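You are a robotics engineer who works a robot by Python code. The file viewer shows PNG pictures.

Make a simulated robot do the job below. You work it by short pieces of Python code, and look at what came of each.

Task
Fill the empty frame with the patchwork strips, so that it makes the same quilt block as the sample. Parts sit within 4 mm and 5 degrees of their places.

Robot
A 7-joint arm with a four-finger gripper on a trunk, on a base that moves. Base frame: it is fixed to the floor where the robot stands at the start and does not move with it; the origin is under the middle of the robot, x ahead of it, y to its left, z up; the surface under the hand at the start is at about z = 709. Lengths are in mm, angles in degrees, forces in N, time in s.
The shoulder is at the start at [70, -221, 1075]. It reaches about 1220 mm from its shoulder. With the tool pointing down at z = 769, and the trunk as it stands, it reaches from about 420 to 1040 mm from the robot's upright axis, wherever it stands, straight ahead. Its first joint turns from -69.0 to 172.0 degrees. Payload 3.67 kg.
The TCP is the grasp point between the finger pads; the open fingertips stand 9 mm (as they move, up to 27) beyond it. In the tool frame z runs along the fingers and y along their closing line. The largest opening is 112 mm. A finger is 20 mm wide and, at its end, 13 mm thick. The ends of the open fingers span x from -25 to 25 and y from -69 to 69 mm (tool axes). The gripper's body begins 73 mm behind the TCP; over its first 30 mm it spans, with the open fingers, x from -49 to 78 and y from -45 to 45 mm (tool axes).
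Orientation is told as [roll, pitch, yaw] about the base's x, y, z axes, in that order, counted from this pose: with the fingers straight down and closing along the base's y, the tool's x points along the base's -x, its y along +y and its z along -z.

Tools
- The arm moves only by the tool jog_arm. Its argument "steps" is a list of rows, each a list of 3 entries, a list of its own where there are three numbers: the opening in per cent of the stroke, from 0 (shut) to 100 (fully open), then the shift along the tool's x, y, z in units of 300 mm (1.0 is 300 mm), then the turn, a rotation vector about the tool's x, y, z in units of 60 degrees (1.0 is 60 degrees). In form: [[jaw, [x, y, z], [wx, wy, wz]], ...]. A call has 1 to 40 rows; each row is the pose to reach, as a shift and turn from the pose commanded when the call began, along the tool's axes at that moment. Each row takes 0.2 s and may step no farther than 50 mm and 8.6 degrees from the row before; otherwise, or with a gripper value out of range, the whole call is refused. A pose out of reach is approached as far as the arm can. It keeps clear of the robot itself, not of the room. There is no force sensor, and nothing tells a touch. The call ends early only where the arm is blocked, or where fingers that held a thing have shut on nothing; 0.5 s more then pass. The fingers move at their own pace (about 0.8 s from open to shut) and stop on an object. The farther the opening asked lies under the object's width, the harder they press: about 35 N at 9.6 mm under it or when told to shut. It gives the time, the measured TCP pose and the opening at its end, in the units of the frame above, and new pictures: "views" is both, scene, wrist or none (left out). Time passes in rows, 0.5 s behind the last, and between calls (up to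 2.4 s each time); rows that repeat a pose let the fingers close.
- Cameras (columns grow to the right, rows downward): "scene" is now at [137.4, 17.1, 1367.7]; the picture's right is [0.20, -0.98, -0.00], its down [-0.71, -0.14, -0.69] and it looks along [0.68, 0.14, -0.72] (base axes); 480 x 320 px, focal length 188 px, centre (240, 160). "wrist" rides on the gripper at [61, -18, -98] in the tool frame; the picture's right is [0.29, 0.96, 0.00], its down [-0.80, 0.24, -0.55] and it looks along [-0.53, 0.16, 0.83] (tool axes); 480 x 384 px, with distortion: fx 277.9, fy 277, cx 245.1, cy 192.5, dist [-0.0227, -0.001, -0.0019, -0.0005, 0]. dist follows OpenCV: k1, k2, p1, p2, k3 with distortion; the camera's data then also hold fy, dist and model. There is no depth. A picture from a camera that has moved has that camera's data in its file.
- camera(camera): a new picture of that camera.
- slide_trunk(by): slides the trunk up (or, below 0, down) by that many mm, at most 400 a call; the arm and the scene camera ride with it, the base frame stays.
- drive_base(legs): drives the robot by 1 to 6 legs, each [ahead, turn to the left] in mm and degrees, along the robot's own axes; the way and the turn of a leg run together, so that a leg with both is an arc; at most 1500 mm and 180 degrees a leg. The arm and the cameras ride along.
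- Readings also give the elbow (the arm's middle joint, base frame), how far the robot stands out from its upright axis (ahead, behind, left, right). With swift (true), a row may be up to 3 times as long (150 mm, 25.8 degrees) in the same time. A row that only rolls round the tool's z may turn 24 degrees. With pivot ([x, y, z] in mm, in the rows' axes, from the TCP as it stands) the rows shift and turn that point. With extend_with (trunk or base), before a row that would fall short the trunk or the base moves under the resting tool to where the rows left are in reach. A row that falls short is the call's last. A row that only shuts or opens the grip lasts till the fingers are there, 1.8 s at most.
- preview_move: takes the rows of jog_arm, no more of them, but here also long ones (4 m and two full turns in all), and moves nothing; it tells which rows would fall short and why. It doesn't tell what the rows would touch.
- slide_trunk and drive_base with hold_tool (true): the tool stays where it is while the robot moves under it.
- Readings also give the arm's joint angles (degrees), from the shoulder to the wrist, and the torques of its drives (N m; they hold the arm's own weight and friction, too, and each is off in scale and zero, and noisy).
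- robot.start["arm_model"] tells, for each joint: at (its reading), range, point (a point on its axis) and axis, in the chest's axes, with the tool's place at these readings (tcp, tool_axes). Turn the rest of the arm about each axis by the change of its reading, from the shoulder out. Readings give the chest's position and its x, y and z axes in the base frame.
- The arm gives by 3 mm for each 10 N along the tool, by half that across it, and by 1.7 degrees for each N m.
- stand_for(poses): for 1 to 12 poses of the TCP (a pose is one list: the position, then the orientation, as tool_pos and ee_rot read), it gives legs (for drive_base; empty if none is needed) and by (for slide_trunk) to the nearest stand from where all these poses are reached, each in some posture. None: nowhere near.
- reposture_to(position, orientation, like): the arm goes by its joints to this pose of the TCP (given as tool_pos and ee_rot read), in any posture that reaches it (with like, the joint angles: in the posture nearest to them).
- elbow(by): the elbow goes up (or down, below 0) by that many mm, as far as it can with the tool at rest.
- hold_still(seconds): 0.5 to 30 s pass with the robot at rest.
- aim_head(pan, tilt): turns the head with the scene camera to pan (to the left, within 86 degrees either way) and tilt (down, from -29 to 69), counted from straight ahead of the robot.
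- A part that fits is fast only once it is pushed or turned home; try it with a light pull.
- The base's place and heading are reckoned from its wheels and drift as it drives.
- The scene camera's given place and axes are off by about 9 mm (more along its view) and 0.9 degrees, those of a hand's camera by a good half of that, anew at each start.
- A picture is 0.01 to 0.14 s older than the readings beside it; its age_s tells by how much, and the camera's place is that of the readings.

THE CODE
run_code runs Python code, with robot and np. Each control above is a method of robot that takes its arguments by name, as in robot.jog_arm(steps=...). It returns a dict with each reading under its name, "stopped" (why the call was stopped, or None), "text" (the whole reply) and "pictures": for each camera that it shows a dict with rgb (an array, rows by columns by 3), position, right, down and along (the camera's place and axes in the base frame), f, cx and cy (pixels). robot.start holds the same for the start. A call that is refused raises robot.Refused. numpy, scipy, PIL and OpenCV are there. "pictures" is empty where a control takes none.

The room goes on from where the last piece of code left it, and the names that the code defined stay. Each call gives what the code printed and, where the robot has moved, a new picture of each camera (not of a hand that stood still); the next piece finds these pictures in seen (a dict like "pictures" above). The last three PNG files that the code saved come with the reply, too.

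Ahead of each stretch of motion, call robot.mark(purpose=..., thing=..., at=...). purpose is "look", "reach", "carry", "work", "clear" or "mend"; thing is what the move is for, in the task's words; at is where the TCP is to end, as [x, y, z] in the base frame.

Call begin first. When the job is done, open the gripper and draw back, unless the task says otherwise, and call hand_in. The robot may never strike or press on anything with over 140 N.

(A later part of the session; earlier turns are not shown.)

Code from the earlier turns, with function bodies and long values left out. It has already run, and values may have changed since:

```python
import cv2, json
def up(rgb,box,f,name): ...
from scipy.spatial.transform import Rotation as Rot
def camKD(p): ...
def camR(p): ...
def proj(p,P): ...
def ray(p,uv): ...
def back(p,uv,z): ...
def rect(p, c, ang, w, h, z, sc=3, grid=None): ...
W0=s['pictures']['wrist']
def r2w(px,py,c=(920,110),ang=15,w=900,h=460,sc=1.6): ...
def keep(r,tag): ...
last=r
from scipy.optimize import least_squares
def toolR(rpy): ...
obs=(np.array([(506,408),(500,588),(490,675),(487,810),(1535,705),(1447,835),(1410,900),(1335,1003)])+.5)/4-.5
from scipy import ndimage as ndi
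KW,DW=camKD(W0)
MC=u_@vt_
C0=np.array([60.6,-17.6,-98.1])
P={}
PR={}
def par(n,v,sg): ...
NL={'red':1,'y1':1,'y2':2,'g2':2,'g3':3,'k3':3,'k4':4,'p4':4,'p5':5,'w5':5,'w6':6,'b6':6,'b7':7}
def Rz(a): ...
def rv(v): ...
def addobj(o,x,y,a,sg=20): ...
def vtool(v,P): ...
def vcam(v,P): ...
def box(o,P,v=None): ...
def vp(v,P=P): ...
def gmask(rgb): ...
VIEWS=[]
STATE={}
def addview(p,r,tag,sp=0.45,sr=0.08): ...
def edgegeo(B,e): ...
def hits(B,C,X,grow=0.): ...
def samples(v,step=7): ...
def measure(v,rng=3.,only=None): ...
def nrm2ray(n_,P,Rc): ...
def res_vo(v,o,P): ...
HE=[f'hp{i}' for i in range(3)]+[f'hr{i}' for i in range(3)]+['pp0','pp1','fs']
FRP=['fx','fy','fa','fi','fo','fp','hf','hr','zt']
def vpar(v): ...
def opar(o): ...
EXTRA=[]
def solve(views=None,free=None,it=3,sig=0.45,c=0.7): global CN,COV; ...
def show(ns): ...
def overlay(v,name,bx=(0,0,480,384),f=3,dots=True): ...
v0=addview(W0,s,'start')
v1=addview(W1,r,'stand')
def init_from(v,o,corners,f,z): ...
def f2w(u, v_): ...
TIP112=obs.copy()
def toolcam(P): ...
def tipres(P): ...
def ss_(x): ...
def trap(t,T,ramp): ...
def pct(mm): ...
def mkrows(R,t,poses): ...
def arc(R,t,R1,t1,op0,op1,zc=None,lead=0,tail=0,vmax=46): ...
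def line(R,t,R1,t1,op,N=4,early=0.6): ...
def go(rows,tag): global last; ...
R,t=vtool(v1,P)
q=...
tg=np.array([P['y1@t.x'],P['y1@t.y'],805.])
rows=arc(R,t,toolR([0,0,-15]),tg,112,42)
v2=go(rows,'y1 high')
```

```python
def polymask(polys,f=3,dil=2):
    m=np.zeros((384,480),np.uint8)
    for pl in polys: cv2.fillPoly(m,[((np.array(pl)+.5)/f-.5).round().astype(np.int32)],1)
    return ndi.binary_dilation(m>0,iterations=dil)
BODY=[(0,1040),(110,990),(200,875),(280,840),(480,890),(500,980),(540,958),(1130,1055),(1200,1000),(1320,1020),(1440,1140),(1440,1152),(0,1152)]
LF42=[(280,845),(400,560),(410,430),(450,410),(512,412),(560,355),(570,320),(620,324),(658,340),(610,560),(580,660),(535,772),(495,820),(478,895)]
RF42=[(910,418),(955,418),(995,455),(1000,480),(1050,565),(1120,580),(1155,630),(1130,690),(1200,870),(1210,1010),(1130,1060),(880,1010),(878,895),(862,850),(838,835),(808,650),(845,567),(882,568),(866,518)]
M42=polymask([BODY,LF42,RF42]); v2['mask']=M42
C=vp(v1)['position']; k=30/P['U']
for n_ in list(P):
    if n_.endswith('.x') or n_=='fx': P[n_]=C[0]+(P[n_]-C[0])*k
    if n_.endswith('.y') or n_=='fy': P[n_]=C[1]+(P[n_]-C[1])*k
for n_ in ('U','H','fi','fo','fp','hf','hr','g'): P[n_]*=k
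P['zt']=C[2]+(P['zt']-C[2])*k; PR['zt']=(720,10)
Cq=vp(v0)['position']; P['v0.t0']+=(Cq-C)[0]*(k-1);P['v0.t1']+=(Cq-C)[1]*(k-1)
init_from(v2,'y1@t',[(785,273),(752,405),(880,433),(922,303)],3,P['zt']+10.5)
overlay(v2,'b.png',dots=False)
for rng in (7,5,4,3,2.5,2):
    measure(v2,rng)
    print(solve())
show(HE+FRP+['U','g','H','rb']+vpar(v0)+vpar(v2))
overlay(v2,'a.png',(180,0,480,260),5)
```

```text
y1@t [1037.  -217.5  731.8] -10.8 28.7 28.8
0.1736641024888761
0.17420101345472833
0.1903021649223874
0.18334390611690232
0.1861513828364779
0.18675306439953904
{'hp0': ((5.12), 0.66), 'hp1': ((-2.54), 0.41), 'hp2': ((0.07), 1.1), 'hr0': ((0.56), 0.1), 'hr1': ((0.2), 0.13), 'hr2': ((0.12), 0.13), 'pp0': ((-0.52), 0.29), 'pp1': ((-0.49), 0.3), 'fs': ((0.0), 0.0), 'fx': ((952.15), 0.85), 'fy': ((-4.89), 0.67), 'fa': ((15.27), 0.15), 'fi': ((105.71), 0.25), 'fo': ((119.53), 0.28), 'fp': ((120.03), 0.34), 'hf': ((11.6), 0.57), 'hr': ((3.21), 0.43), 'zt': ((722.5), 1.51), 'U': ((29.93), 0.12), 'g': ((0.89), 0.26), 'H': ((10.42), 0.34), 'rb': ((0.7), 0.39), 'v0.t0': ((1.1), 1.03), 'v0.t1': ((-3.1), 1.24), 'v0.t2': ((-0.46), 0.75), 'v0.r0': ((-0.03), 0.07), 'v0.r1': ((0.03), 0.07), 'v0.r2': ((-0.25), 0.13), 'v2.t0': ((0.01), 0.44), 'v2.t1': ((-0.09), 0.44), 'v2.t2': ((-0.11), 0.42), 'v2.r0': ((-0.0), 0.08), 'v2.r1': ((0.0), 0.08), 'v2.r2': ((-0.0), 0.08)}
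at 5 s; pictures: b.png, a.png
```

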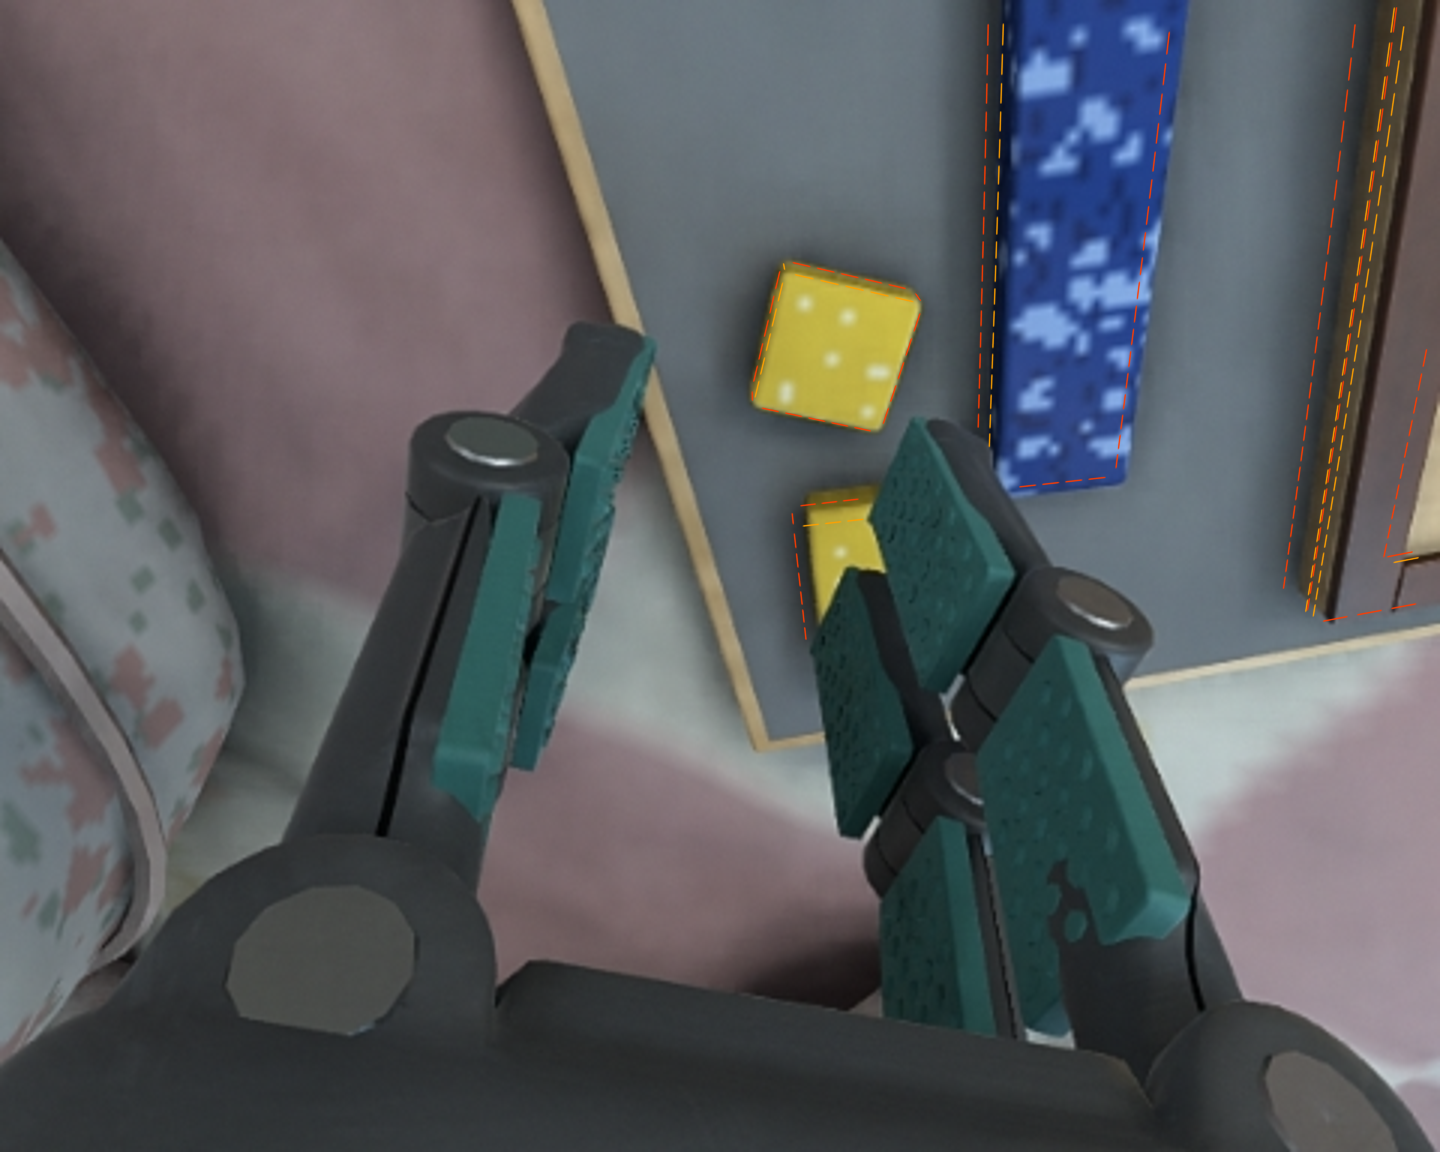

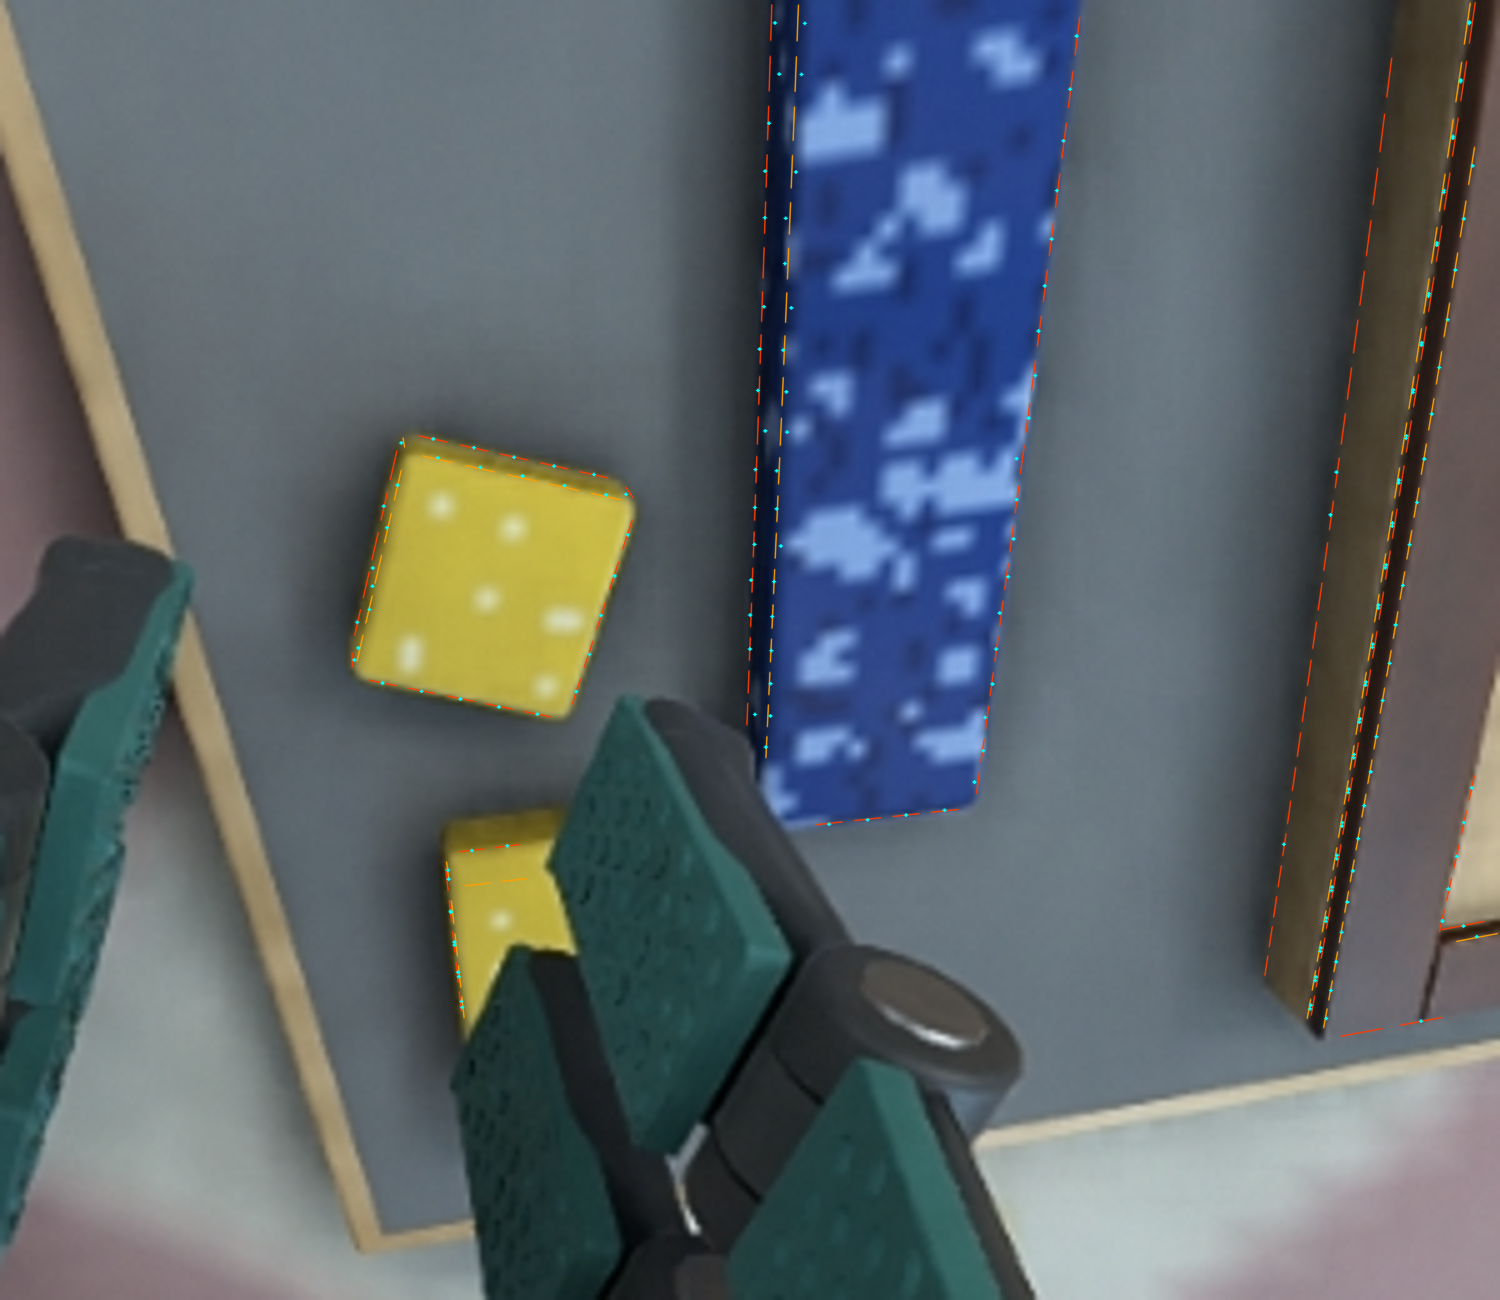

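```python
P['y2@t.x']-=5.5;P['y2@t.y']-=1
for rng in (3,2):
    for v in VIEWS: measure(v,rng)
    print(solve())
show(HE+FRP+['U','g','H','rb','txo','txi','tz112','ty112']+opar('y1@t')[:3]+opar('y2@t')[:3])
T42=(np.array([(656,343),(913,420),(868,518),(847,569),(810,650)])+.5)/3-.5
tc=toolcam(P); d=ray(tc,T42); xs=np.array([P['txo'],P['txo'],P['txi'],-P['txi'],-P['txo']])
print((tc['position']+d*((xs-tc['position'][0])/d[:,0])[:,None]).round(1))
print((tc['position']+d*((26.5-tc['position'][2])/d[:,2])[:,None]).round(1))
d=ray(tc,TIP112);print((tc['position']+d*((9-tc['position'][2])/d[:,2])[:,None]).round(1))
def rectpts(c,a,hx,hy,n=40):
    s_=np.linspace(-1,1,n); o=np.ones(n)
    return (np.r_[np.c_[s_*hx,o*hy],np.c_[s_*hx,-o*hy],np.c_[o*hx,s_*hy],np.c_[-o*hx,s_*hy]])@Rz(a)[:2,:2].T+c[:2]
def clearance(c,a,op,me):
    out={}
    pts=np.vstack([rectpts(np.array(c[:2])+Rz(a)[:2,1]*sg*(op/2+6.5),a,25,6.5) for sg in(-1,1)])
    for o in list(STATE.values())+['Fp']:
        if o==me or '@h' in o: continue
        R_,c_,h,_=box(o,P); q=abs((pts-c_[:2])@R_[:2,:2])-h[:2]
        dd=(np.linalg.norm(np.maximum(q,0),axis=1)+np.minimum(q.max(1),0)).min()
        if dd<15: out[o]=round(float(dd),1)
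    return out
for o in NL:
    if o!='red': print(o,round(P[o+'@t.a'],1),clearance([P[o+'@t.x'],P[o+'@t.y']],P[o+'@t.a'],42,o+'@t'))
c=np.array([P['y1@t.x'],P['y1@t.y']]);a=P['y1@t.a']
for da in (0,90):
  for off in (-6,-3,0,3,6): print(da,off,clearance(c+Rz(a+da)[:2,0]*off,a+da,38,'y1@t'))
up(v2['p']['rgb'],(160,90,360,290),6,'a.png')
```

```text
0.1956342267810965
0.1883762915523291
{'hp0': ((5.1), 0.66), 'hp1': ((-2.56), 0.41), 'hp2': ((0.07), 1.1), 'hr0': ((0.56), 0.1), 'hr1': ((0.21), 0.13), 'hr2': ((0.11), 0.13), 'pp0': ((-0.51), 0.29), 'pp1': ((-0.49), 0.29), 'fs': ((0.0), 0.0), 'fx': ((952.16), 0.85), 'fy': ((-4.84), 0.67), 'fa': ((15.28), 0.15), 'fi': ((105.69), 0.25), 'fo': ((119.52), 0.28), 'fp': ((120.03), 0.34), 'hf': ((11.57), 0.57), 'hr': ((3.18), 0.43), 'zt': ((722.47), 1.51), 'U': ((29.93), 0.12), 'g': ((0.87), 0.26), 'H': ((10.35), 0.34), 'rb': ((0.7), 0.39), 'txo': ((24.47), 0.32), 'txi': ((5.25), 0.28), 'tz112': ((9.01), 0.59), 'ty112': ((55.76), 0.45), 'y1@t.x': ((1036.6), 0.88), 'y1@t.y': ((-218.01), 0.5), 'y1@t.a': ((-10.39), 0.59), 'y2@t.x': ((1100.49), 1.18), 'y2@t.y': ((-201.9), 1.06), 'y2@t.a': ((9.07), 3.06)}
[[ 24.5 -21.2  25.7]
 [ 24.5  20.3  24.9]
 [  5.2  20.5  26.4]
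 [ -5.2  20.7  26. ]
 [-24.5  20.6  26.1]]
[[ 24.2 -21.2  26.5]
 [ 23.9  20.8  26.5]
 [  5.2  20.6  26.5]
 [ -5.5  20.8  26.5]
 [-24.7  20.7  26.5]]
[[ 24.6 -56.    9. ]
 [  5.3 -55.5   9. ]
 [ -5.7 -55.9   9. ]
 [-24.6 -55.3   9. ]
 [ 24.2  55.7   9. ]
 [  5.3  55.5   9. ]
 [ -5.1  56.2   9. ]
 [-24.1  55.4   9. ]]
y1 -10.4 {'y2@t': 2.3, 'b6@t': -5.4}
y2 9.1 {'b6@t': 2.2}
g2 3.0 {}
g3 132.3 {}
k3 96.9 {'b7@t': 8.6}
k4 144.4 {}
p4 88.5 {'b7@t': 12.6}
p5 100.0 {}
w5 -67.9 {'Fp': 14.9}
w6 101.2 {'k4@t': 10.1}
b6 8.7 {}
b7 16.6 {'p5@t': -2.7}
0 -6 {'y2@t': 8.3, 'b6@t': -5.5}
0 -3 {'y2@t': 5.3, 'b6@t': -4.5}
0 0 {'y2@t': 2.3, 'b6@t': -3.5}
0 3 {'y2@t': -0.5, 'b6@t': -2.6}
0 6 {'y2@t': -2.9, 'b6@t': -1.6}
90 -6 {'y2@t': -0.4, 'b6@t': 6.5}
90 -3 {'y2@t': -1.4, 'b6@t': 3.6}
90 0 {'y2@t': -2.4, 'b6@t': 0.8}
90 3 {'y2@t': -3.4, 'b6@t': -2.0}
90 6 {'y2@t': -3.5, 'b6@t': -4.9}
at 5 s; pictures: a.png
```

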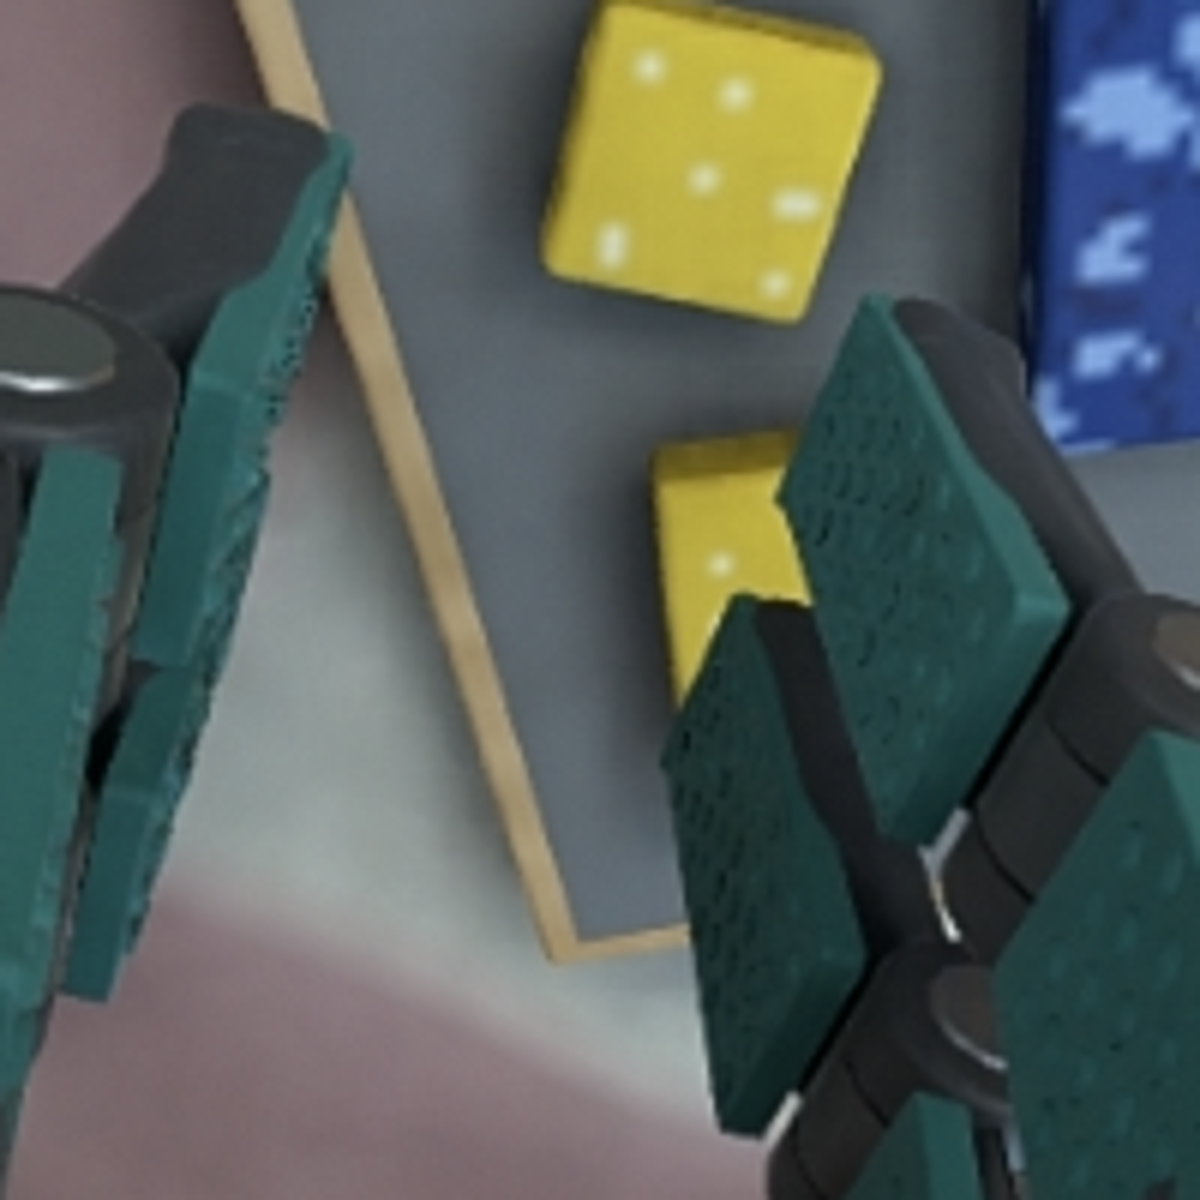

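```python
def maskfor(op):
    d=(41.4-op)/2; ps=[BODY]
    for pl,sg in((LF42,1),(RF42,-1)):
        a=np.array(pl,float); k=np.interp(a[:,1],[340,450,600,900],[2.3,3.0,2.6,.5]) if sg>0 else np.interp(a[:,1],[420,570,700,1000],[2.1,2.5,2.3,.8])
        ps.append(a+sg*d*3*k[:,None]*np.array([.97,.22]))
    return polymask(ps,dil=3)
def go(rows,tag):
    global last
    r=robot.jog_arm(steps=rows,views='both'); last=r; keep(r,tag)
    print(len(rows),'rows;',r['stopped'],r['time_s'],r['tool_pos'],r['ee_rot'],r['opening'],r['joint angles'],r['chest position'])
    v=addview(r['pictures']['wrist'],r,tag); v['rows']=rows; v['mask']=maskfor(r['opening']); return v
c=np.array([P['y2@t.x'],P['y2@t.y']]);a=P['y2@t.a']
for off in (0,2,4,6): print(off,clearance(c+Rz(a)[:2,0]*off,a,38,'y2@t'))
R,t=vtool(v2,P)
tg=np.r_[c+Rz(a)[:2,0]*2,P['zt']+P['H']+26.3+9]
rows=line(R,t,toolR([0,0,a]),tg,38,N=6,early=.9)
robot.mark(purpose='reach',thing='longer yellow patchwork strip',at=[*tg[:2].tolist(),755.])
v3=go(rows,'y2 hover'); print(tg)
for rng in (6,4,3,2):
    measure(v3,rng); print(solve())
show(HE+FRP+['U','g','H','rb']+opar('y1@t')[:3]+opar('y2@t')[:3]+vpar(v3))
overlay(v3,'a.png',(150,0,480,260),5)
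```

```text
0 {'b6@t': 2.2}
2 {'b6@t': 4.2}
4 {'b6@t': 6.2}
6 {'b6@t': 8.2}
6 rows; None 7.6 [1104.3, -203.9, 768.8] [0.0, 0.0, 9.4] 37.7 [128.1, 31.8, -2.3, 83.0, -25.3, -43.0, 4.1] [165.9, 30.0, 1075.9]
[1102.46776343 -201.58370345  768.12394656]
0.1987216892903817
0.195040069122076
0.19481217562092423
0.19106195259523984
{'hp0': ((4.92), 0.63), 'hp1': ((-2.31), 0.37), 'hp2': ((0.43), 1.05), 'hr0': ((0.58), 0.09), 'hr1': ((0.2), 0.11), 'hr2': ((0.19), 0.11), 'pp0': ((-0.45), 0.29), 'pp1': ((-0.5), 0.29), 'fs': ((-0.0), 0.0), 'fx': ((952.44), 0.66), 'fy': ((-5.23), 0.6), 'fa': ((15.19), 0.13), 'fi': ((105.84), 0.21), 'fo': ((119.65), 0.22), 'fp': ((120.16), 0.3), 'hf': ((11.37), 0.44), 'hr': ((3.31), 0.3), 'zt': ((722.53), 1.26), 'U': ((29.97), 0.1), 'g': ((0.75), 0.18), 'H': ((10.48), 0.29), 'rb': ((1.0), 0.29), 'y1@t.x': ((1036.86), 0.65), 'y1@t.y': ((-218.45), 0.39), 'y1@t.a': ((-10.41), 0.33), 'y2@t.x': ((1100.65), 0.73), 'y2@t.y': ((-202.29), 0.43), 'y2@t.a': ((9.73), 0.33), 'v3.t0': ((-0.17), 0.35), 'v3.t1': ((0.37), 0.35), 'v3.t2': ((-0.26), 0.33), 'v3.r0': ((0.02), 0.07), 'v3.r1': ((0.02), 0.08), 'v3.r2': ((-0.03), 0.07)}
at 8 s; pictures: scene, wrist, a.png
```

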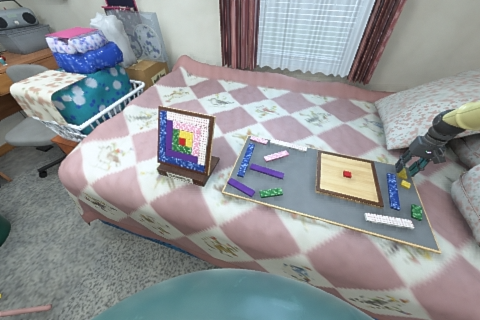

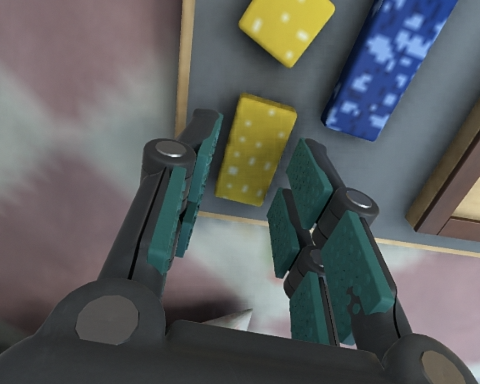

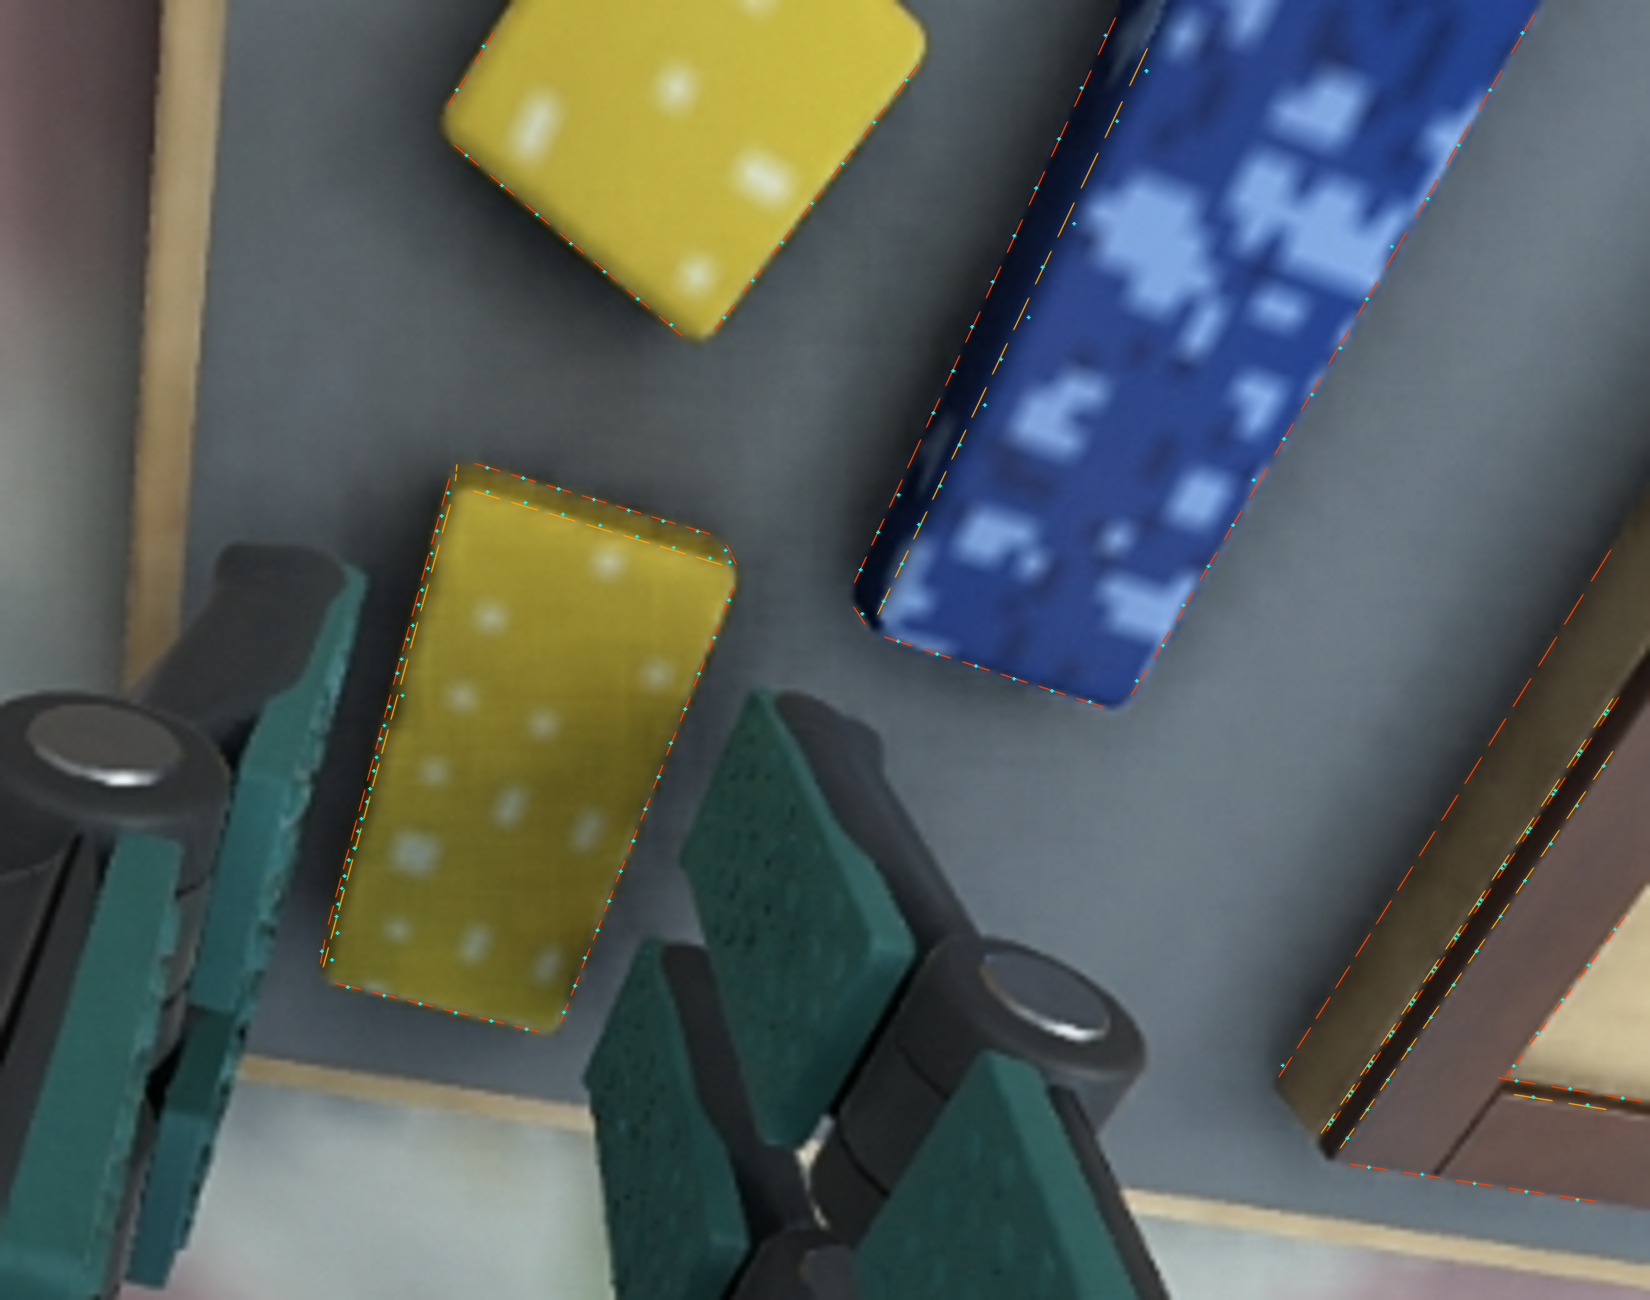

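```python
TIP=26.6; DEPTH=4.3
def cmdchain(first=1):
    # commanded pose after each view, from the rows; the start is fitted to all measured poses
    def chain(x):
        R,t=vtool(VIEWS[first],P); R=rv(x[3:])@R; t=t+x[:3]; out=[(R,t)]
        for v in VIEWS[first+1:]:
            rw=v['rows'][-1]; t=t+R@np.array(rw[1])*300; R=R@rv(np.array(rw[2])*60); out.append((R,t))
        return out
    def err(x): return np.array([np.r_[vtool(v,P)[1]-t,np.degrees(Rot.from_matrix(vtool(v,P)[0]@R.T).as_rotvec())] for v,(R,t) in zip(VIEWS[first:],chain(x))])
    x=least_squares(lambda x:(err(x)*[1,1,1,4,4,4]).ravel(),np.zeros(6)).x
    return chain(x),err(x)
np.set_printoptions(suppress=True,precision=2,linewidth=150)
print(cmdchain()[1])
def hold(nm,v,tag='h'):
    # the strip now rides in the hand; start from where it lay (or from the last hold)
    R,t=vtool(v,P); Rb,c,h,_=box(STATE[nm],P,v); q=R.T@(c-t); o=f'{nm}@{tag}'
    par(o+'.x',q[0],.7);par(o+'.y',0,1);par(o+'.z',q[2],1.);par(o+'.a',0,.6);par(o+'.rx',0,1.5);par(o+'.ry',0,.7)
    v['objs']=[o if x==STATE[nm] else x for x in v['objs']]; STATE[nm]=o; return o
def fitview(v,objs=(),rngs=(5,3,2)):
    fr_=vpar(v)+[k for o in objs for k in P if k.startswith(o+'.')]
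    for rng in rngs: measure(v,rng); e=solve([v],fr_)
    return e
R,t=vtool(v3,P); c=np.array([P['y2@t.x'],P['y2@t.y']]);a=P['y2@t.a']
tg=np.r_[c+Rz(a)[:2,0]*2,P['zt']+P['H']+TIP-DEPTH]
rows=line(R,t,toolR([0,0,a]),tg,38,N=3); rows+=[rows[-1],[pct(24.5)]+rows[-1][1:]]
v4=go(rows,'y2 grip'); print(tg)
o=hold('y2',v4); print(fitview(v4,[o])); print(solve()); show(HE+['zt','U','g','H']+opar(o)[:6]); print(cmdchain()[1])
overlay(v4,'a.png',(180,60,360,260),7)
```

```text
[[-0.14 -0.05 -0.02  0.07 -0.1   0.09]
 [-0.46  0.79 -0.36 -0.04  0.08 -0.14]
 [ 0.61 -0.74  0.38 -0.01  0.1   0.04]]
5 rows; None 9.0 [1103.6, -200.8, 756.0] [0.1, 0.1, 9.8] 29.6 [126.8, 31.8, -2.0, 82.8, -25.3, -42.2, 3.7] [165.9, 30.0, 1075.9]
[1102.62 -201.95  755.31]
0.20605493944285969
0.19818731662147174
{'hp0': ((4.86), 0.5), 'hp1': ((-2.32), 0.35), 'hp2': ((0.68), 0.77), 'hr0': ((0.58), 0.09), 'hr1': ((0.21), 0.11), 'hr2': ((0.16), 0.11), 'pp0': ((-0.44), 0.29), 'pp1': ((-0.51), 0.29), 'fs': ((-0.0), 0.0), 'zt': ((722.52), 0.87), 'U': ((29.97), 0.1), 'g': ((0.68), 0.16), 'H': ((10.58), 0.26), 'y2@h.x': ((2.01), 0.4), 'y2@h.y': ((-0.15), 0.34), 'y2@h.z': ((27.51), 0.72), 'y2@h.a': ((-0.2), 0.47), 'y2@h.rx': ((0.32), 1.15), 'y2@h.ry': ((-0.85), 0.51)}
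[[-0.23 -0.03 -0.24  0.08 -0.13  0.05]
 [-0.66  0.87 -0.4  -0.02  0.05 -0.17]
 [ 0.41 -0.66  0.43  0.01  0.08  0.02]
 [ 0.49 -0.17  0.21  0.05  0.19  0.06]]
at 9 s; pictures: scene, wrist, a.png
```

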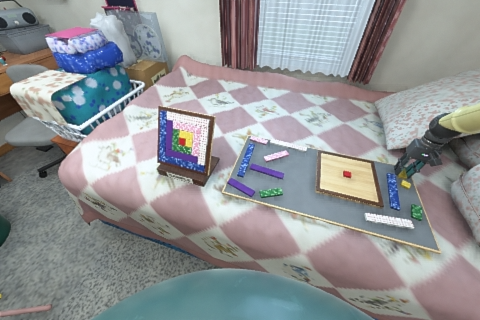

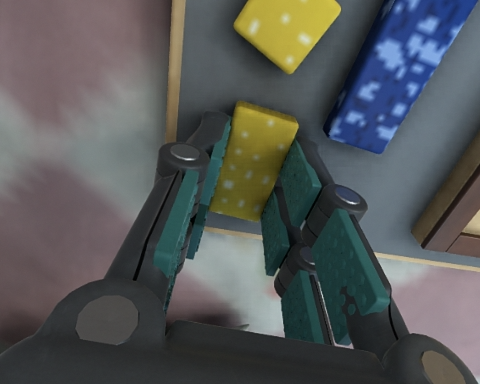

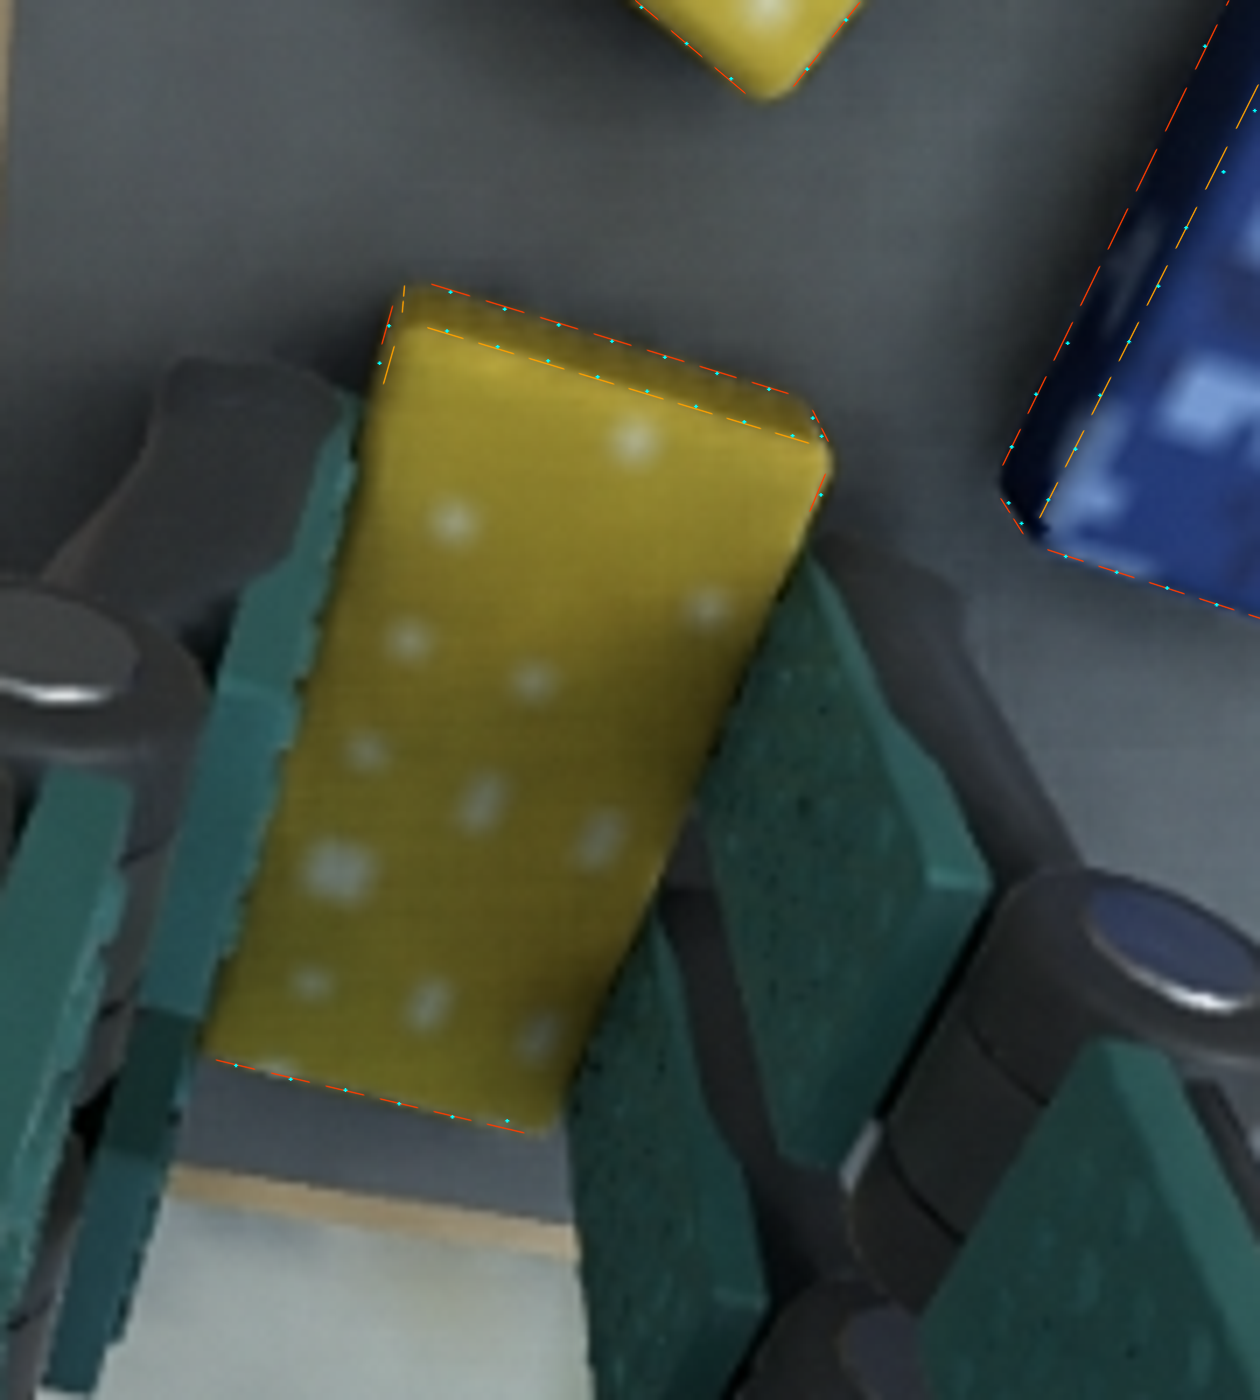

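```python
# place: u (far), v (left) in cells, direction of the length relative to the frame, direction toward the neighbour (u,v)
PL={'y1':(0,-1,90,(1,1)),'y2':(1,-.5,90,(-1,0)),'g2':(.5,1,0,(0,-1)),'g3':(-1,0,90,(1,0)),'k3':(0,-2,0,(0,1)),'k4':(2,-.5,90,(-1,0)),
    'p4':(.5,2,0,(0,-1)),'p5':(-2,0,90,(1,0)),'w5':(0,-3,0,(0,1)),'w6':(3,-.5,90,(-1,0)),'b6':(.5,3,0,(0,-1)),'b7':(-3,0,90,(1,0))}
def w2f(p): return (Rz(P['fa']).T@(np.r_[p[:2],0]-[P['fx'],P['fy'],0]))[:2]
def toolfor(o,uv,yaw,zb):
    # tool pose that puts the held strip's centre at frame coords uv, its bottom at zb
    R=toolR([0,0,yaw-P[o+'.a']]); c=np.r_[f2w(*uv),zb+P['H']/2]
    return R,c-R@np.array([P[o+'.x'],P[o+'.y'],P[o+'.z']])
def cmdnow(): return cmdchain()[0][-1]
def where(o,v):
    Rb,c,h,_=box(o,P,v); nm=o.split('@')[0]; e=Rot.from_matrix(Rb).as_euler('xyz',degrees=True)
    pl=PL.get(nm,(0,0,0)); d=w2f(c)-np.array(pl[:2])*P['U']
    print(o,'off (far,left)',d.round(2),'yaw off',round((e[2]-P['fa']-pl[2]+45)%90-45,2),'tilt',e[:2].round(2),'bottom over floor',round(c[2]-h[2]-P['zt']-P['hf'],2))
def carry(nm,yaw,out=2.0,zc=815,hov=4):
    o=STATE[nm]; pl=PL[nm]; uv=np.array(pl[:2])*P['U']-out*np.array(pl[3])
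    R,t=cmdnow(); R1,t1=toolfor(o,uv,P['fa']+yaw,P['zt']+P['hf']+P['H']+hov)
    rows=arc(R,t,R1,t1,24.5,24.5,zc=zc,lead=1.5,tail=1.5)
    pv=robot.preview_move(steps=rows)['text']
    if 'every row' not in pv: print(pv); return
    robot.mark(purpose='carry',thing=NAME[nm],at=[float(t1[0]),float(t1[1]),772.])
    v=go(rows,nm+' over place'); print(t1)
    o=hold(nm,v,'h2'); print(fitview(v,[o])); print(solve(it=2)); show(opar(o)[:6]); where(o,v); print(cmdchain()[1][-3:])
    overlay(v,'a.png',(60,0,440,280),4); return v
NAME={'y1':'small yellow patchwork square','y2':'longer yellow patchwork strip','g2':'short green patchwork strip','g3':'long green patchwork strip','k3':'short pink patchwork strip','k4':'long pink patchwork strip','p4':'short purple patchwork strip','p5':'long purple patchwork strip','w5':'short white patchwork strip','w6':'long white patchwork strip','b6':'short blue patchwork strip','b7':'long blue patchwork strip'}
v5=carry('y2',-90); show(HE+FRP+['U','g','H','rb']); where('red@f',v5)
```

```text
17 rows; None 13.0 [989.0, -13.7, 782.0] [-0.2, 0.2, -74.5] 29.6 [131.7, 3.0, -11.1, 100.9, 12.3, -31.8, 75.9] [165.6, 30.3, 1075.4]
[987.81 -13.16 781.35]
0.16490207555665962
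0.17354745886382517
{'y2@h2.x': ((2.35), 0.31), 'y2@h2.y': ((-0.45), 0.33), 'y2@h2.z': ((27.35), 0.63), 'y2@h2.a': ((0.01), 0.48), 'y2@h2.rx': ((-0.5), 1.04), 'y2@h2.ry': ((-0.63), 0.55)}
y2@h2 off (far,left) [3.32 0.59] yaw off 0.24 tilt [ 0.29 -0.41] bottom over floor 15.34
[[ 0.23 -0.63  0.29 -0.02  0.05  0.04]
 [ 0.3  -0.16  0.07  0.02  0.15  0.08]
 [ 0.76  0.25  0.75  0.13  0.21  0.11]]
{'hp0': ((5.21), 0.4), 'hp1': ((-2.42), 0.3), 'hp2': ((0.09), 0.63), 'hr0': ((0.61), 0.07), 'hr1': ((0.26), 0.08), 'hr2': ((0.08), 0.09), 'pp0': ((-0.48), 0.28), 'pp1': ((-0.46), 0.29), 'fs': ((-0.0), 0.0), 'fx': ((951.52), 0.35), 'fy': ((-5.64), 0.33), 'fa': ((15.3), 0.09), 'fi': ((105.55), 0.15), 'fo': ((119.45), 0.16), 'fp': ((119.77), 0.24), 'hf': ((11.74), 0.22), 'hr': ((3.32), 0.13), 'zt': ((722.45), 0.66), 'U': ((29.93), 0.07), 'g': ((0.58), 0.13), 'H': ((10.68), 0.2), 'rb': ((1.12), 0.23)}
red@f off (far,left) [ 0.03 -0.24] yaw off -0.0 tilt [0. 0.] bottom over floor 0.0
at 13 s; pictures: scene, wrist, a.png
```

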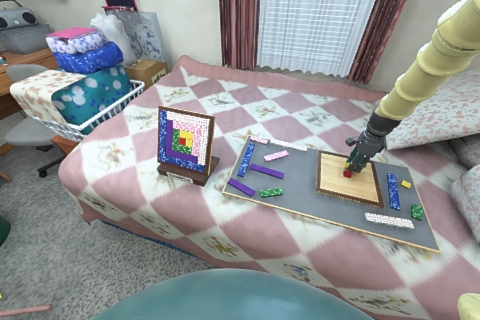

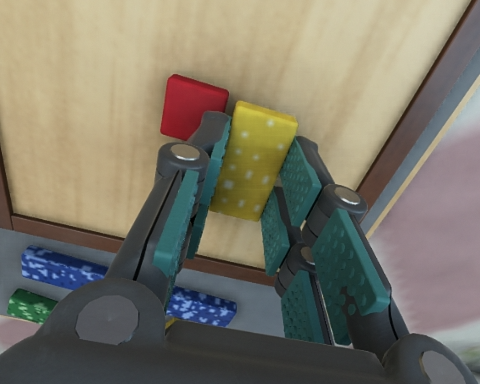

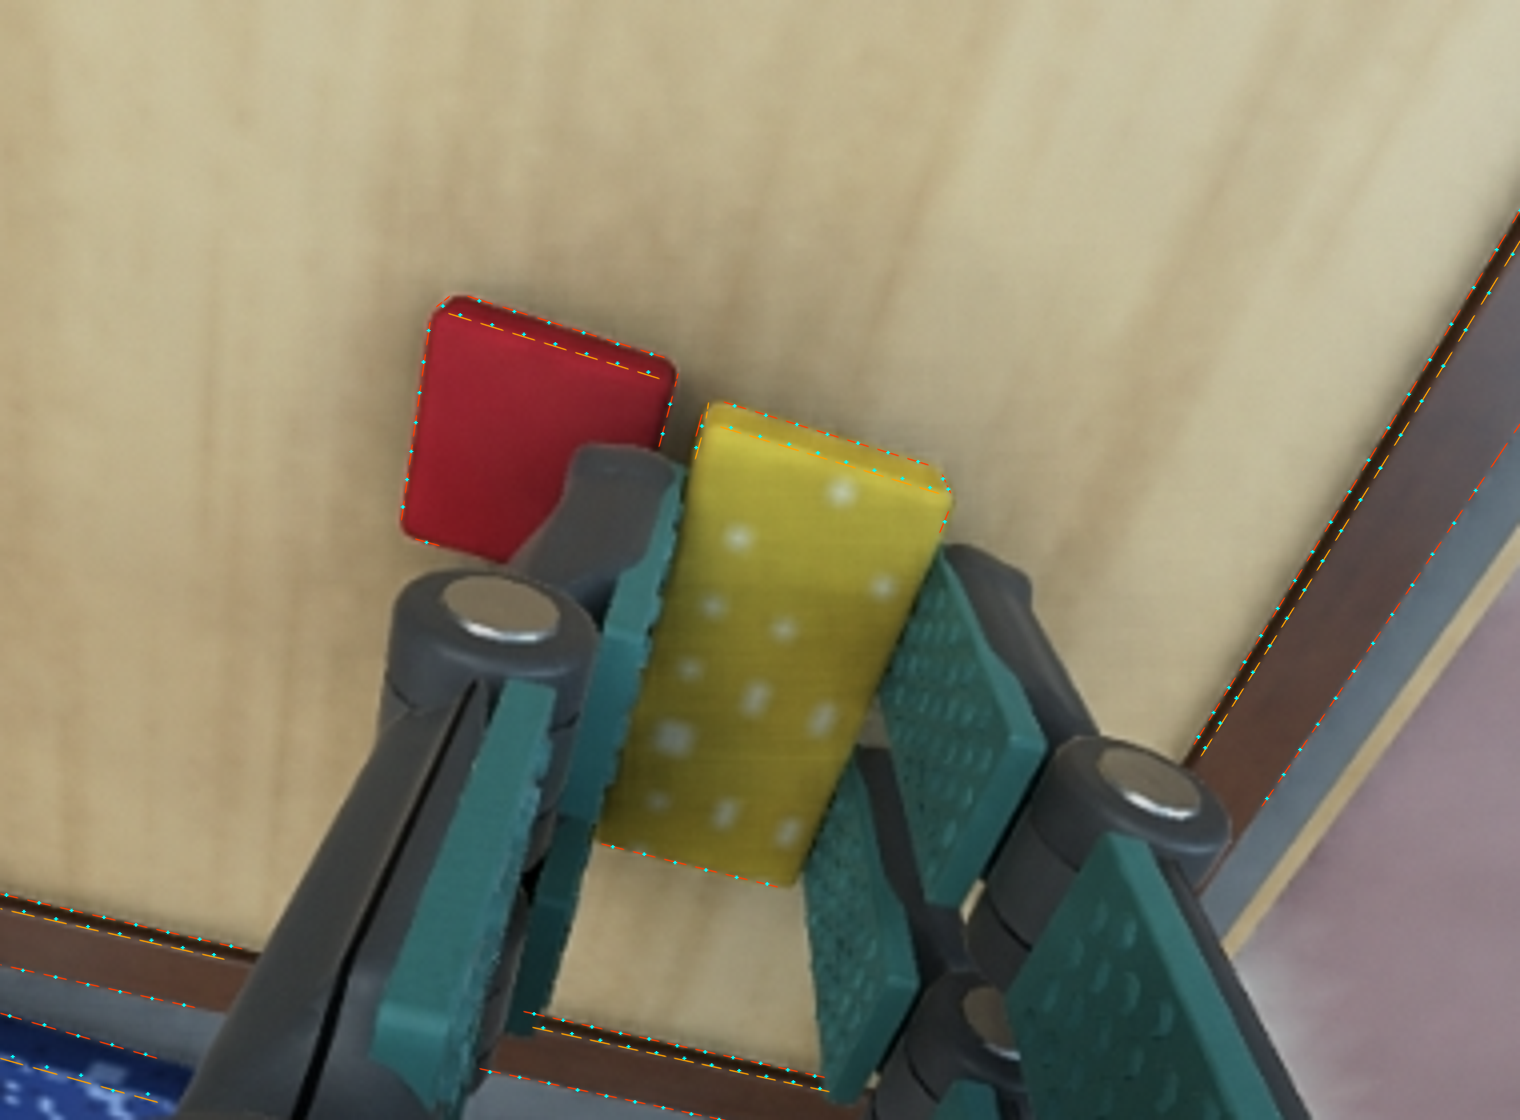

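```python
def lower_rows(nm,v,off=(0,0),clr=0.6,dyaw=0,N=4):
    o=STATE[nm]; pl=PL[nm]; R,t=vtool(v,P); Rb,c,h,_=box(o,P,v)
    ya=np.degrees(np.arctan2(Rb[1,0],Rb[0,0])); dy=-((ya-P['fa']-pl[2]-dyaw+45)%90-45)
    R1=Rz(dy)@R; uv=np.array(pl[:2])*P['U']+off
    t1=np.r_[f2w(*uv),0]-R1@np.array([P[o+'.x'],P[o+'.y'],P[o+'.z']]); t1[2]=P['zt']+P['hf']+P['H']+clr+TIP+P['hp2']
    w=Rot.from_matrix(R.T@R1).as_rotvec(); out=[]
    for k,(hz,hx) in enumerate([(.35,0),(.8,.15),(1,.65),(1,1)]):
        p=t+hx*(t1-t); p[2]=t[2]+hz*(t1[2]-t[2]); out.append((24.5,p,w*min(1,hz*2)))
    return mkrows(R,t,out),t1
rows,t1=lower_rows('y2',v5,off=(-.2,0))
v6=go(rows,'y2 low'); print(t1)
o=hold('y2',v6,'h3'); print(fitview(v6,[o])); print(solve(it=2)); show(opar(o)[:6]); where(o,v6); print(cmdchain()[1][-3:])
up(v6['p']['rgb'],(150,60,340,240),7,'a.png')
```

```text
4 rows; None 13.9 [987.9, -13.9, 774.6] [0.1, 0.2, -74.9] 29.6 [131.2, 3.1, -11.0, 101.2, 12.7, -30.8, 76.0] [165.7, 30.2, 1075.6]
[985.32 -14.46 772.15]
0.126016593989612
0.1630188209671683
{'y2@h3.x': ((2.38), 0.29), 'y2@h3.y': ((-0.42), 0.33), 'y2@h3.z': ((27.34), 0.6), 'y2@h3.a': ((-0.03), 0.47), 'y2@h3.rx': ((-0.42), 1.08), 'y2@h3.ry': ((-0.61), 0.53)}
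y2@h3 off (far,left) [1.81 0.98] yaw off -0.25 tilt [ 0.61 -0.44] bottom over floor 8.65
[[ 0.04 -0.46 -0.55 -0.07  0.18  0.12]
 [ 0.22 -0.04 -0.12  0.07  0.27  0.13]
 [ 1.73  1.49  3.34  0.12 -0.13 -0.03]]
at 14 s; pictures: scene, wrist, a.png
```

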